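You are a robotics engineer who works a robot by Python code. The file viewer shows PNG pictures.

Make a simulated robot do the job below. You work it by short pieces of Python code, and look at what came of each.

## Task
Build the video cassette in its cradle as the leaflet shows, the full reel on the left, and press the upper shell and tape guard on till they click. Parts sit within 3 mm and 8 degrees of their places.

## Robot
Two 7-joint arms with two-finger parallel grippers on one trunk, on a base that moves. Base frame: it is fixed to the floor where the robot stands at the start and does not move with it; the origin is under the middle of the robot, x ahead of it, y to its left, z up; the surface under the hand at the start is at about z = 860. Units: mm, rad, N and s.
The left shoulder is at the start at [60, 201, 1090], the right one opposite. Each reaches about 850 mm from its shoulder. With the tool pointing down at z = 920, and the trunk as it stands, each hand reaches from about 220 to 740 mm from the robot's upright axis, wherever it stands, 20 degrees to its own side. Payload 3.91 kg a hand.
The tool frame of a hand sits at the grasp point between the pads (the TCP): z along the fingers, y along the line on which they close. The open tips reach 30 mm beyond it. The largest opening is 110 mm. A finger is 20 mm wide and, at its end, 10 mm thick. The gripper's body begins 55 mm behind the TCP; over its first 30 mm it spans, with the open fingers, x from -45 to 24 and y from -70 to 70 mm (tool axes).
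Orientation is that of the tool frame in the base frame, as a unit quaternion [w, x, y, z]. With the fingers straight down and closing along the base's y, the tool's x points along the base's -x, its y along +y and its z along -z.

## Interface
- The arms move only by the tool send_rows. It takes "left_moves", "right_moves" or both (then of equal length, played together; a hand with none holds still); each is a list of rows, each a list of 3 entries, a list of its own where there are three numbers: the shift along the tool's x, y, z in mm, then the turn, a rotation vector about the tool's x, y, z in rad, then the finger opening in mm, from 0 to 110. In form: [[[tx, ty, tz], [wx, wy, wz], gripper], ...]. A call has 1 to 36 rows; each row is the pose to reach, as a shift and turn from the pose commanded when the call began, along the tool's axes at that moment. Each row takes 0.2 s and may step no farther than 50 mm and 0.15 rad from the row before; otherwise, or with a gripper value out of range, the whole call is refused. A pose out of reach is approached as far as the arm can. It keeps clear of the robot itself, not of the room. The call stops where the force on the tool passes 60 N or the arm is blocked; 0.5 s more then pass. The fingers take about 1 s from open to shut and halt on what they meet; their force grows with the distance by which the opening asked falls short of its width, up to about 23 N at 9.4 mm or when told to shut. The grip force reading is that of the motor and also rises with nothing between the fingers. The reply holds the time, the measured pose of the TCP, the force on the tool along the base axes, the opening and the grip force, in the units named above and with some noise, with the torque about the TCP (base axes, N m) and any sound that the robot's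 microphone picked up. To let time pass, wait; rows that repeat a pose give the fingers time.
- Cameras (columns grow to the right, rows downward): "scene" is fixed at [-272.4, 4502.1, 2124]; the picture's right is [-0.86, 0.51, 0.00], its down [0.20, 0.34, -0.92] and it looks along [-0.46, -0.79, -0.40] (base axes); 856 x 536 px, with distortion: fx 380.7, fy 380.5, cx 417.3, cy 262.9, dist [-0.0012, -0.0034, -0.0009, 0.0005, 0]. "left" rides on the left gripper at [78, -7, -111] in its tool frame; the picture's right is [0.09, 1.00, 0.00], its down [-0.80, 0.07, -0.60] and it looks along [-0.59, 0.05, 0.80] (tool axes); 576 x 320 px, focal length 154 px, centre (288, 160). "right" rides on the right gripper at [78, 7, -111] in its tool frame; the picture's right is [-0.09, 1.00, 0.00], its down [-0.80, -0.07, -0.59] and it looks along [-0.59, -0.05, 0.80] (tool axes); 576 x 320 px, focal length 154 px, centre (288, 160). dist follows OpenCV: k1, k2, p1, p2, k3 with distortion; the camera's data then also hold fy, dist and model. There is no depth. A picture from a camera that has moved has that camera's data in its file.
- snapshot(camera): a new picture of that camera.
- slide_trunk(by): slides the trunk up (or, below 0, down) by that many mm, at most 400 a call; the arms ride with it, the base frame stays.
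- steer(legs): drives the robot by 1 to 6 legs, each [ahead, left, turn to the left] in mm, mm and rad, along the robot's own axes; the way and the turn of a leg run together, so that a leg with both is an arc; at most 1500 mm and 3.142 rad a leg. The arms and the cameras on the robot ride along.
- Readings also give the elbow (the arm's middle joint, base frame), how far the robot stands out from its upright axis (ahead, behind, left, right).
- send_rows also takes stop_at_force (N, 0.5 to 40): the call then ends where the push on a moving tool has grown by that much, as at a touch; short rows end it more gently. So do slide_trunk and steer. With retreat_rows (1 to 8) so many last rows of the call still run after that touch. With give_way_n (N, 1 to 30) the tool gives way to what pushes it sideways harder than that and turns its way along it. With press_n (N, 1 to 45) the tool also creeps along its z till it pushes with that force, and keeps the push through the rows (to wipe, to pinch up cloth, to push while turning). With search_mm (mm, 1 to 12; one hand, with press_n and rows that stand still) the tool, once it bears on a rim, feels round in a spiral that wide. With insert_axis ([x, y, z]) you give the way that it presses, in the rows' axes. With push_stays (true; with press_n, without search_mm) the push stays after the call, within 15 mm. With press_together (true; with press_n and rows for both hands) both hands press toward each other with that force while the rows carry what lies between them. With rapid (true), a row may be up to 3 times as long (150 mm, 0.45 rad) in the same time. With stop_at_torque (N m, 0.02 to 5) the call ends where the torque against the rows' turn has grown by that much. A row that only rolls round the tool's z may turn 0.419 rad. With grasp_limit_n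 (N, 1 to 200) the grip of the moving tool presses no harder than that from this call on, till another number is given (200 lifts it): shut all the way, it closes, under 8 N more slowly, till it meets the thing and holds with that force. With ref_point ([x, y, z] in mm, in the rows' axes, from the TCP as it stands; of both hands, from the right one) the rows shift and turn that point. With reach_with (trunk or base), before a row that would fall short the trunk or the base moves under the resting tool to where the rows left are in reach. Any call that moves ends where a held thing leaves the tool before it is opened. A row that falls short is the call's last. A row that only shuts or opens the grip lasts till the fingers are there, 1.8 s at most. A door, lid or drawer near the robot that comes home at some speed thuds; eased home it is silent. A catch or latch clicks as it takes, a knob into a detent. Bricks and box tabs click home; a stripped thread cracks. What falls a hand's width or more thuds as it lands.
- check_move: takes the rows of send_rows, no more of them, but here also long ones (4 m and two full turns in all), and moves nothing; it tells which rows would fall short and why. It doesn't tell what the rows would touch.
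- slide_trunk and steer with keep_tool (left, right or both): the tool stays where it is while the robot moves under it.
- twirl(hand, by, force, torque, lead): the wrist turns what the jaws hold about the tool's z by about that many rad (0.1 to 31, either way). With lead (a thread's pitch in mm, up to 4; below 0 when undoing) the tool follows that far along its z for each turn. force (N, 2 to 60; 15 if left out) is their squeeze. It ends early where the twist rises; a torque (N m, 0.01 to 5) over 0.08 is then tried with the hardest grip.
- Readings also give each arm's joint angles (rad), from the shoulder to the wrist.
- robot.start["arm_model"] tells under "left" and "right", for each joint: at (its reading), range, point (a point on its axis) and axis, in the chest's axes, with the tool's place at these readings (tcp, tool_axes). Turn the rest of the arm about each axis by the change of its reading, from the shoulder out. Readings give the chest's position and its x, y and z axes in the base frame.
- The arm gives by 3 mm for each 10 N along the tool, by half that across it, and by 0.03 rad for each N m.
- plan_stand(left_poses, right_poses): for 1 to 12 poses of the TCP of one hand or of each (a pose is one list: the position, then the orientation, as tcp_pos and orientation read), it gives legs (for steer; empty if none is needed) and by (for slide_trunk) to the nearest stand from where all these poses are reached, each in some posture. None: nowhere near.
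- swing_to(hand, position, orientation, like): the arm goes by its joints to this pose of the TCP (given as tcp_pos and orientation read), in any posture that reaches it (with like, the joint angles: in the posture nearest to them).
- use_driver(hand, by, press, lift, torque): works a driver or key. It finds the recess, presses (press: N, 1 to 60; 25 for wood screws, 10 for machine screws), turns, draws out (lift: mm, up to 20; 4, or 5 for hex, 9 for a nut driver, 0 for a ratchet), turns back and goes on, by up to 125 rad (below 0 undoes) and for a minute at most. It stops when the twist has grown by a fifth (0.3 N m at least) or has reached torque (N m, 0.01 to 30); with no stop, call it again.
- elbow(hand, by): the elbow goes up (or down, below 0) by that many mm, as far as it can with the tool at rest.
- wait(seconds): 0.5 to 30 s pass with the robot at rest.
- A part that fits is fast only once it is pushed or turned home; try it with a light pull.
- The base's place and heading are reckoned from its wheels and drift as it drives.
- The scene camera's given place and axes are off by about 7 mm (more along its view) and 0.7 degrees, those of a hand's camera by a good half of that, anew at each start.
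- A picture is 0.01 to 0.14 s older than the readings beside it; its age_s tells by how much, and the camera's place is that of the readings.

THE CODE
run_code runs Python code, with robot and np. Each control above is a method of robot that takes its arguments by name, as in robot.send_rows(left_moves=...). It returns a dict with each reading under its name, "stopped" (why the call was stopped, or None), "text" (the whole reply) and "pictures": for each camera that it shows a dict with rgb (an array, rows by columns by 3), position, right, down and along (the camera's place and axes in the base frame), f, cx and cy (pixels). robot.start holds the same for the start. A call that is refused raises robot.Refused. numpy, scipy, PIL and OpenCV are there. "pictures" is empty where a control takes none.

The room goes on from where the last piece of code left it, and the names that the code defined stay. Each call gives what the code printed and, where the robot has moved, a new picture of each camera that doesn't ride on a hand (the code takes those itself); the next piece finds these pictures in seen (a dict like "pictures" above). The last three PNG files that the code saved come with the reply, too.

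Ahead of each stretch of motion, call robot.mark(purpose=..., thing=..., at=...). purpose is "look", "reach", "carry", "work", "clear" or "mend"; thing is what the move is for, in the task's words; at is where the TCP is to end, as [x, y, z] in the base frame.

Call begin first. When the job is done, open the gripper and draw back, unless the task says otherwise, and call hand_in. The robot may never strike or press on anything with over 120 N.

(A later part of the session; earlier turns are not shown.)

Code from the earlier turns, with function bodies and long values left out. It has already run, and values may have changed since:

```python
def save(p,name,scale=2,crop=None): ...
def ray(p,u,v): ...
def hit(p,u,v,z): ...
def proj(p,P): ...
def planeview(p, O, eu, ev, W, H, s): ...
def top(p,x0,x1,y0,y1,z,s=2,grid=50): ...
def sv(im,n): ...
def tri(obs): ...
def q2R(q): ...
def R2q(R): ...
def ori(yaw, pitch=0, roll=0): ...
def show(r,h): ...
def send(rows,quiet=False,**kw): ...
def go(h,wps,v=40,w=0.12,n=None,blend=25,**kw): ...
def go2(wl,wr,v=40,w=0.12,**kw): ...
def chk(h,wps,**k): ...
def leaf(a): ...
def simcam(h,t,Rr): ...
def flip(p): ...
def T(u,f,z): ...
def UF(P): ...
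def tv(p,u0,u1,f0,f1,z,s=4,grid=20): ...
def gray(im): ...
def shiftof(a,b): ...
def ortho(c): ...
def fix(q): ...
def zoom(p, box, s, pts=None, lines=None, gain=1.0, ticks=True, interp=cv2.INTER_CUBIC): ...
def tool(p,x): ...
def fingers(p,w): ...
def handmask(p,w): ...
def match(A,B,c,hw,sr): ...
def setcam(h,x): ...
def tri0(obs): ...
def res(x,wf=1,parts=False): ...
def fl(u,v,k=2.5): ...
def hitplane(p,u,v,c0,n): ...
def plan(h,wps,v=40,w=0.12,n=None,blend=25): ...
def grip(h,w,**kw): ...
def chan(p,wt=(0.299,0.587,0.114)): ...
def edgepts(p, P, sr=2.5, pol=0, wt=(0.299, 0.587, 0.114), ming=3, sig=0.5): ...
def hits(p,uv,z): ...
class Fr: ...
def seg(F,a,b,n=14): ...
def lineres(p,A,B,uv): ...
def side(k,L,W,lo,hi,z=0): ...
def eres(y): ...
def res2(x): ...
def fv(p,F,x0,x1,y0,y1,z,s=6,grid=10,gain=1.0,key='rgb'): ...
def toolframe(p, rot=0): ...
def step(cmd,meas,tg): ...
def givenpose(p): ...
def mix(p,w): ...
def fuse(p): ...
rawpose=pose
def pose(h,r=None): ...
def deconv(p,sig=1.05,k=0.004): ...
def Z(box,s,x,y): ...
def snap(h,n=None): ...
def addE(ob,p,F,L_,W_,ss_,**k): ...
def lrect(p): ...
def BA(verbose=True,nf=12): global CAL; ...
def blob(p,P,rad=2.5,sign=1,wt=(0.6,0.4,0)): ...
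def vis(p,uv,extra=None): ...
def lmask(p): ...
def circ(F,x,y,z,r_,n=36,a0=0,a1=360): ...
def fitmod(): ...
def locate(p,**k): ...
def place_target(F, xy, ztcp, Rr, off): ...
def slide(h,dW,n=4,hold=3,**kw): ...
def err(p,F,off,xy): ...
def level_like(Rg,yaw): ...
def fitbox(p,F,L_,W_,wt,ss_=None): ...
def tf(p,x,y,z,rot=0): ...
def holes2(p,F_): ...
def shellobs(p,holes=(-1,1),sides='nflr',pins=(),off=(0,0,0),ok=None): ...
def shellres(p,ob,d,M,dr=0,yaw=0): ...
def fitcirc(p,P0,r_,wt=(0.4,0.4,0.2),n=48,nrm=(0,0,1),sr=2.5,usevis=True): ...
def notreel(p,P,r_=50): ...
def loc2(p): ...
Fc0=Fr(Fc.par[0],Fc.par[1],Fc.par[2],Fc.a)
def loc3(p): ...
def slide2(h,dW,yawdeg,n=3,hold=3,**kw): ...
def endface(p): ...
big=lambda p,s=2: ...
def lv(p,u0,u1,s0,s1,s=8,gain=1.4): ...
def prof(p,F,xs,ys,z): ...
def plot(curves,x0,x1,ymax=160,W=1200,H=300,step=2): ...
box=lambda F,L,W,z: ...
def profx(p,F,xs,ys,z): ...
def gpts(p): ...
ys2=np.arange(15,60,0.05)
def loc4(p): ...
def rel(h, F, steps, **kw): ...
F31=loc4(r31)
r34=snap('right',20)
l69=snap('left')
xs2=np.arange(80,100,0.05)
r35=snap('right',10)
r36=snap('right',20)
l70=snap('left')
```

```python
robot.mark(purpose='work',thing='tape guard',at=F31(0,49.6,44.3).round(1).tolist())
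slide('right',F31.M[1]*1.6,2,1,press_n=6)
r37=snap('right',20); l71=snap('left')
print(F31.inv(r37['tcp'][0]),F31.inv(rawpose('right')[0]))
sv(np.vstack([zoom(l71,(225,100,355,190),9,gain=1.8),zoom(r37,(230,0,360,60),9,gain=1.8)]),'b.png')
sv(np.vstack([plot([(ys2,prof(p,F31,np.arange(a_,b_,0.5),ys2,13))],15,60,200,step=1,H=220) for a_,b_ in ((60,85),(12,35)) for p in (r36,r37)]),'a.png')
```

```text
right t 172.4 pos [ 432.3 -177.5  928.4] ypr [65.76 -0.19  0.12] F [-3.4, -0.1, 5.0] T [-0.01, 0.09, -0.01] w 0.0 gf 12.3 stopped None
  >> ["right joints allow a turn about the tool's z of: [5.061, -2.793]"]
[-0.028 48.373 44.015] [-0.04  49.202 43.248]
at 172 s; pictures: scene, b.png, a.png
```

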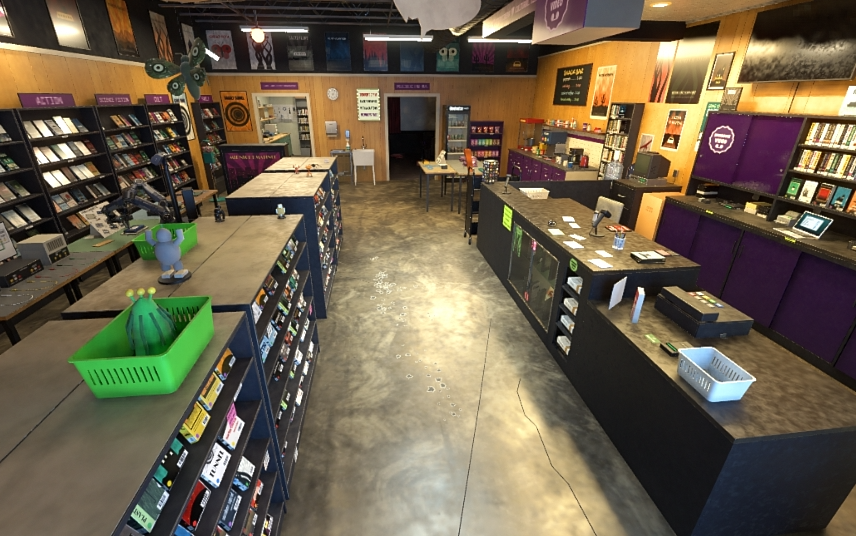

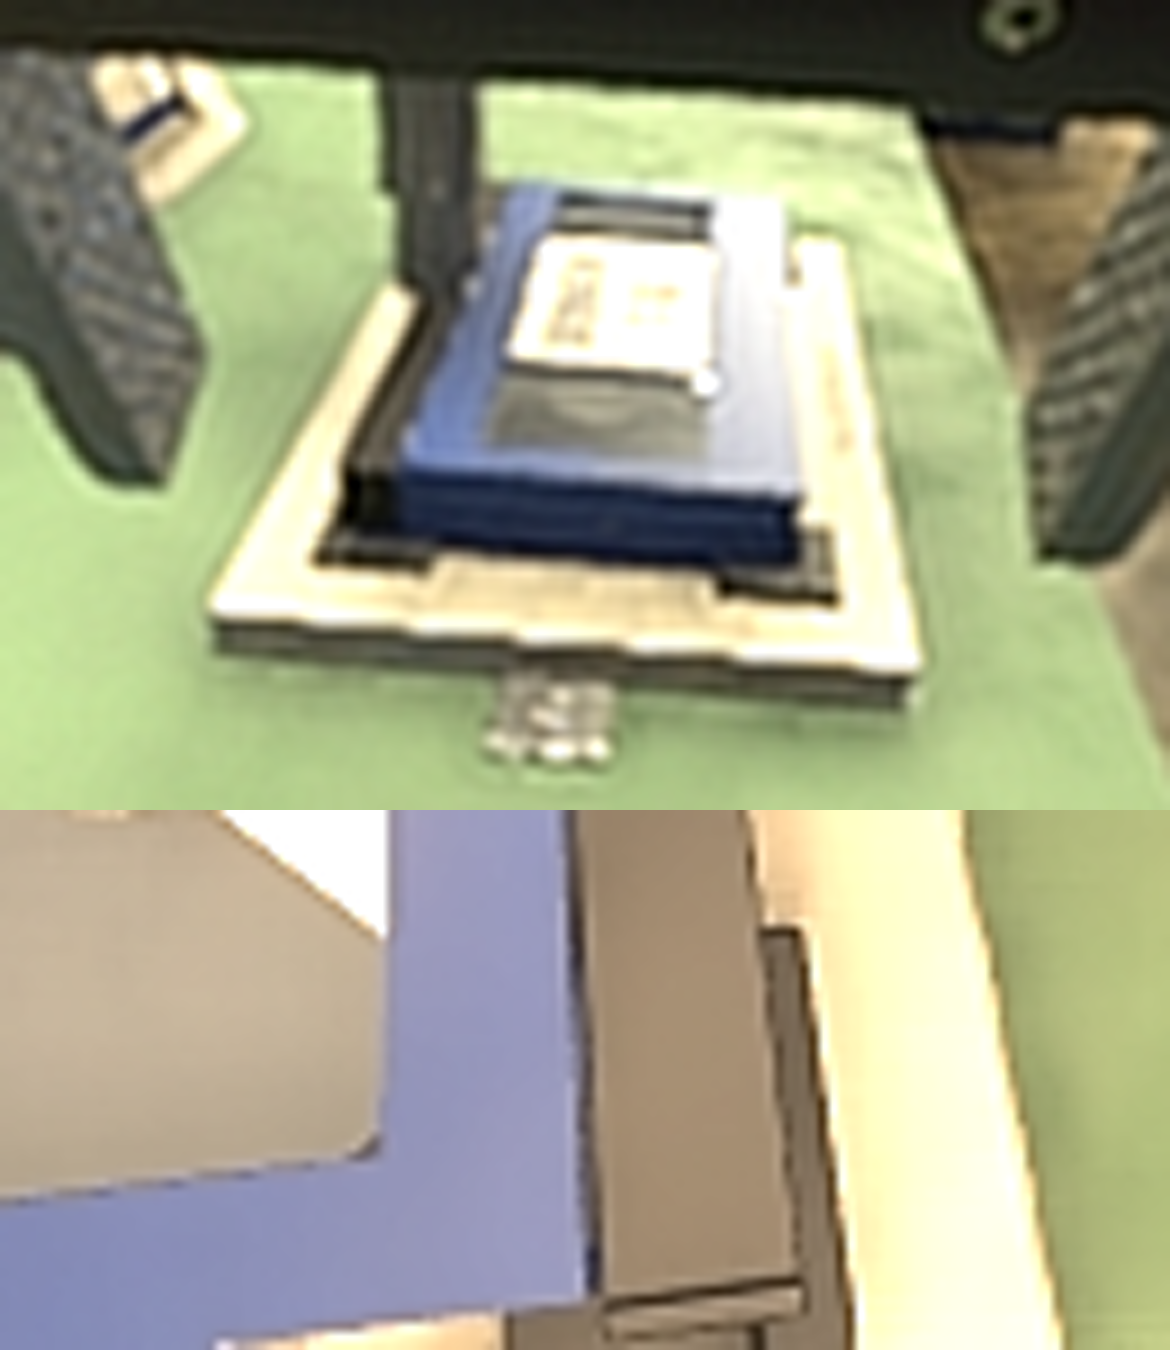

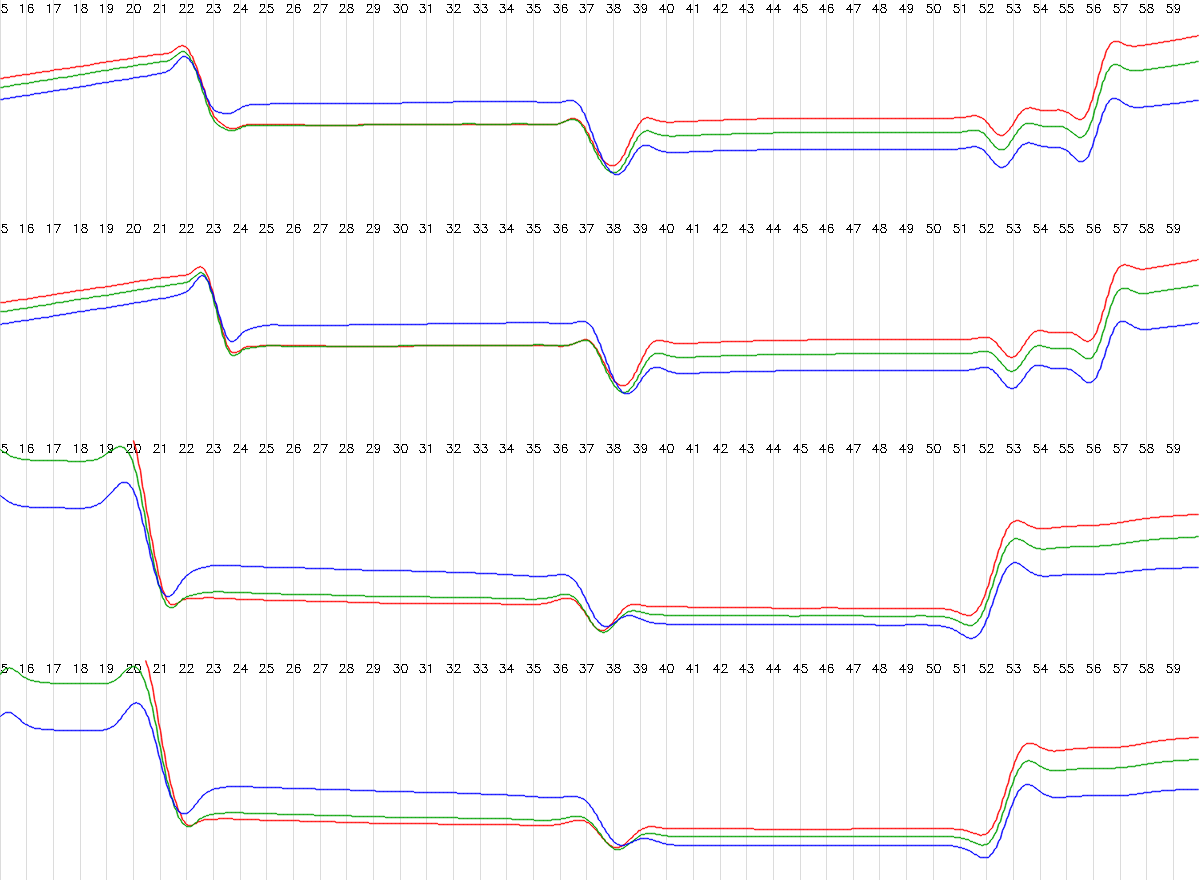

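```python
Pend=F31(35,5,165)
robot.mark(purpose='clear',thing='tape guard',at=Pend.round(1).tolist())
P0,R0=pose('right')
go('right',[(P0+[0,0,28]-F31.M[1]*1.0,R0,0),(Pend,R0,100)],v=28,blend=14)
r38=snap('right',20); l72=snap('left')
sv(np.vstack([big(r38),big(l72)]),'a.png')
sv(np.vstack([fv(r38,F31,-130,130,-85,85,13,5,10,1.5),zoom(l72,(225,100,355,190),10,gain=1.8)]),'b.png')
endface(l72)
fitbox(r38,Fc0,229.8,149.5,(1,0,0),[('n',-20,100),('f',-20,100),('r',15,65),('r',-65,-15)])
fitbox(r38,Fr(*UF(Fc0(0,1,25.85)),Fc0.a),183.8,102.4,(1,0,0),[('n',-20,60),('f',-20,60),('r',-25,25)])
```

```text
right t 174.3 pos [ 379.  -192.5 1047.7] ypr [65.76  0.16 -0.38] F [-0.5, -0.7, -0.2] T [-0.01, -0.02, -0.01] w 99.5 gf 0.1 stopped None
  >> ["right joints allow a turn about the tool's z of: [3.665, -2.967]"]
end face top, bottom, height [12.15 -9.91] 22.06
{'n': (-74.02, 0.07), 'f': (75.08, -0.02), 'r': (114.42, -0.07)}
{'n': (-51.34, -0.13), 'f': (51.79, 0.16), 'r': (92.77, 0.17)}
at 174 s; pictures: scene, a.png, b.png
```

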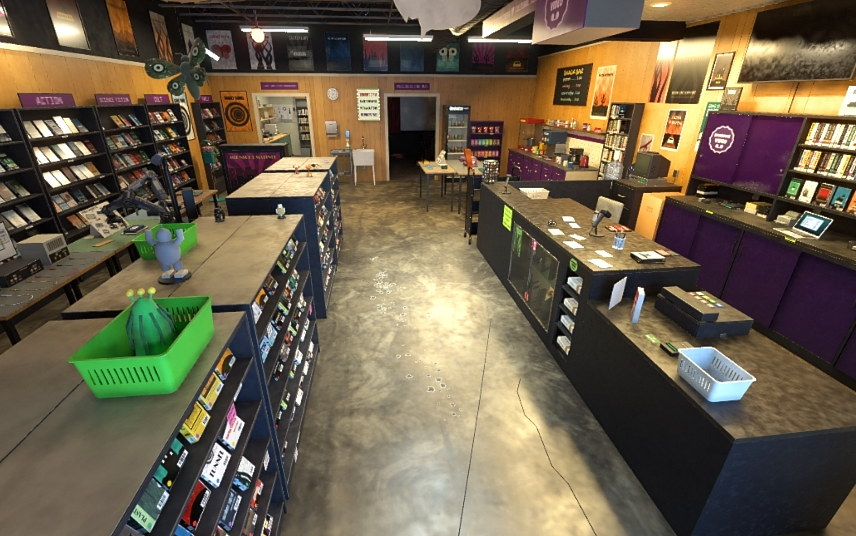

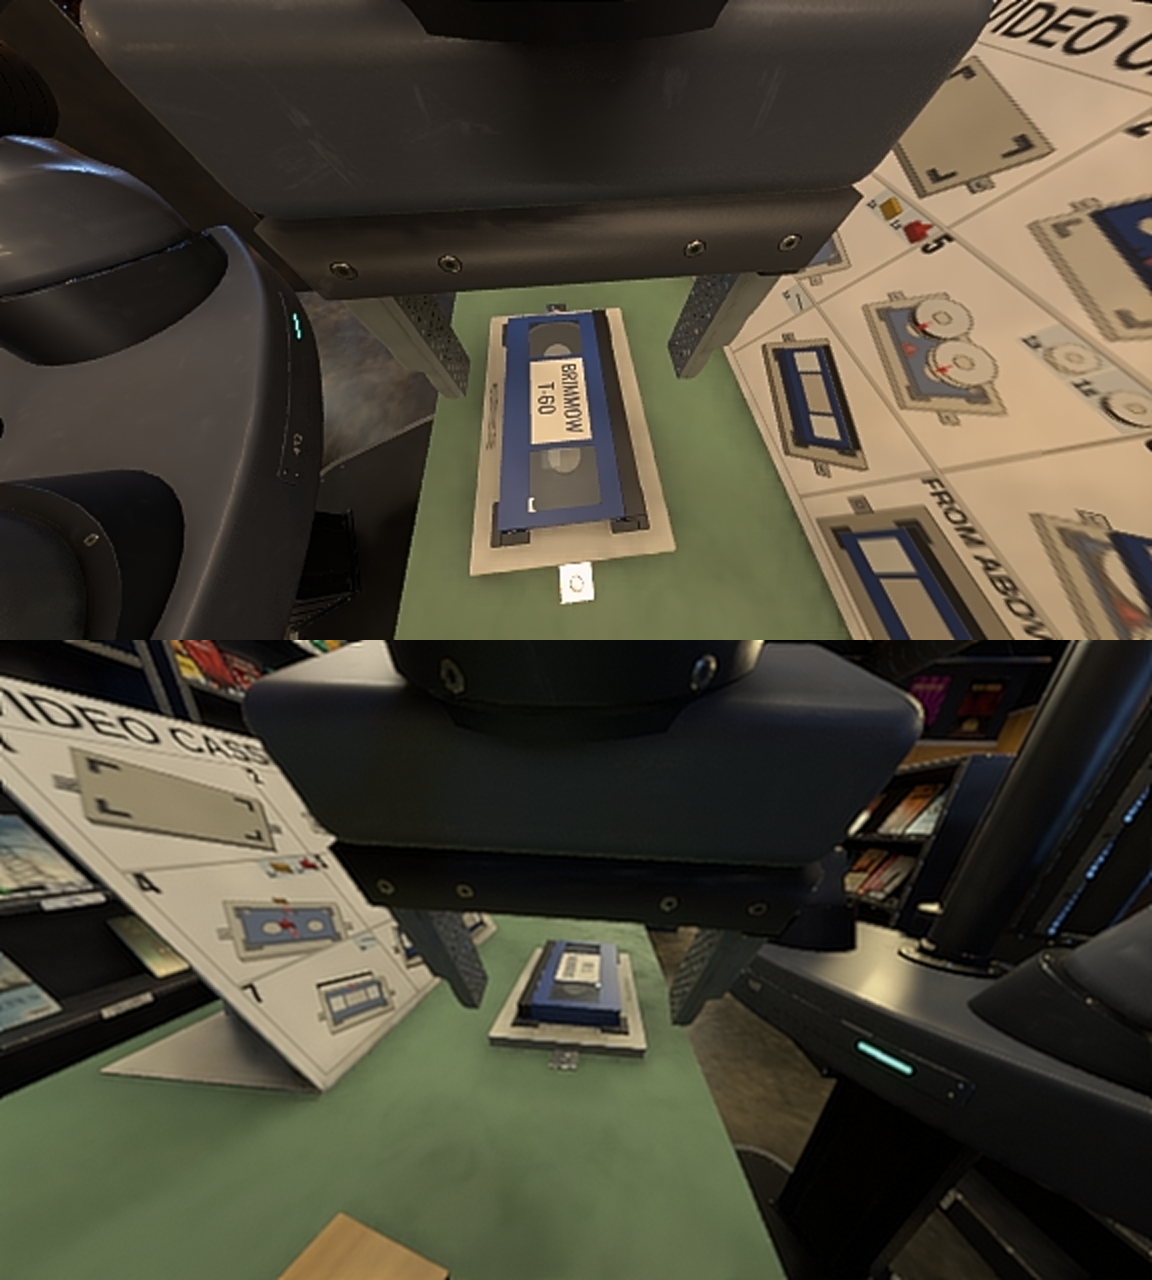

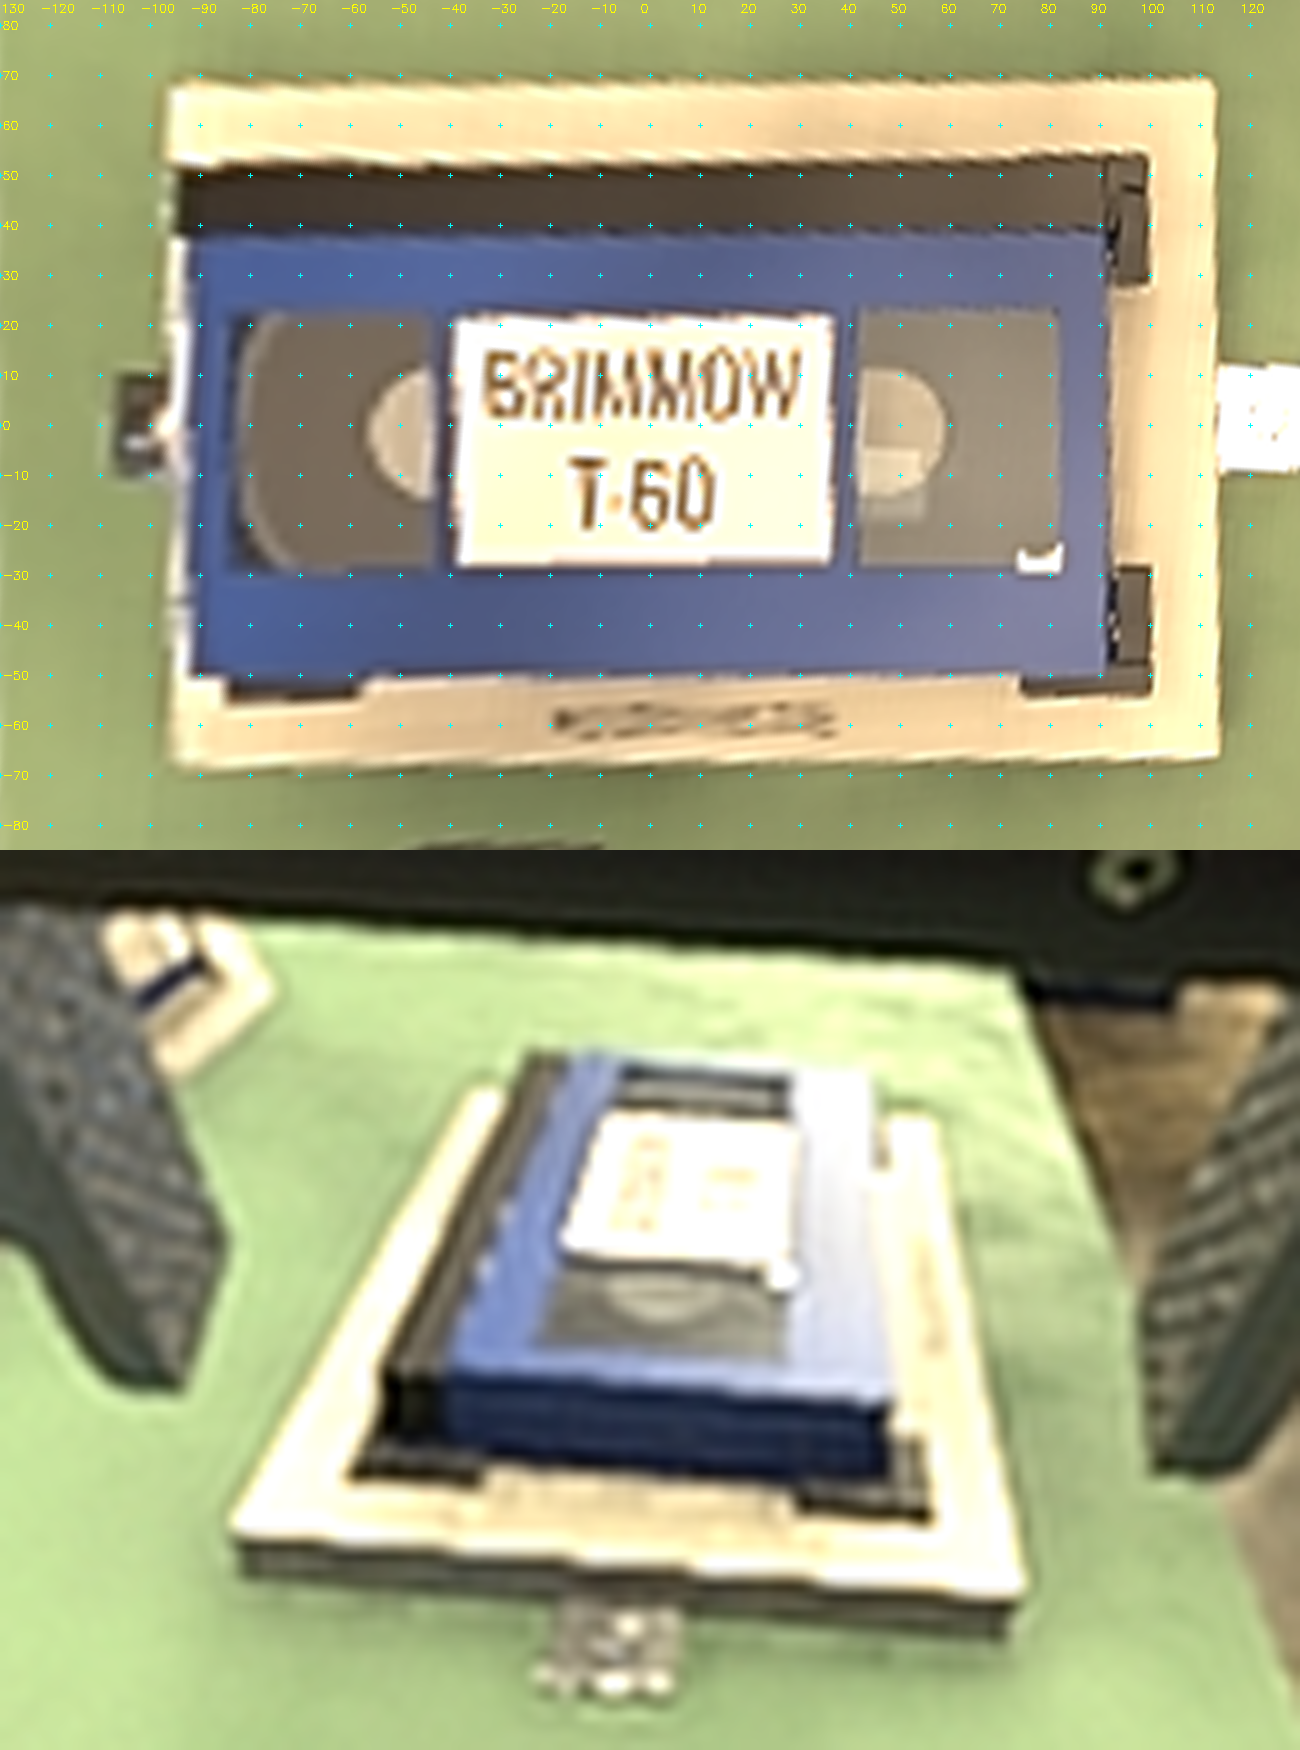

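Request:
hand_in()

```text
Handed in.
```

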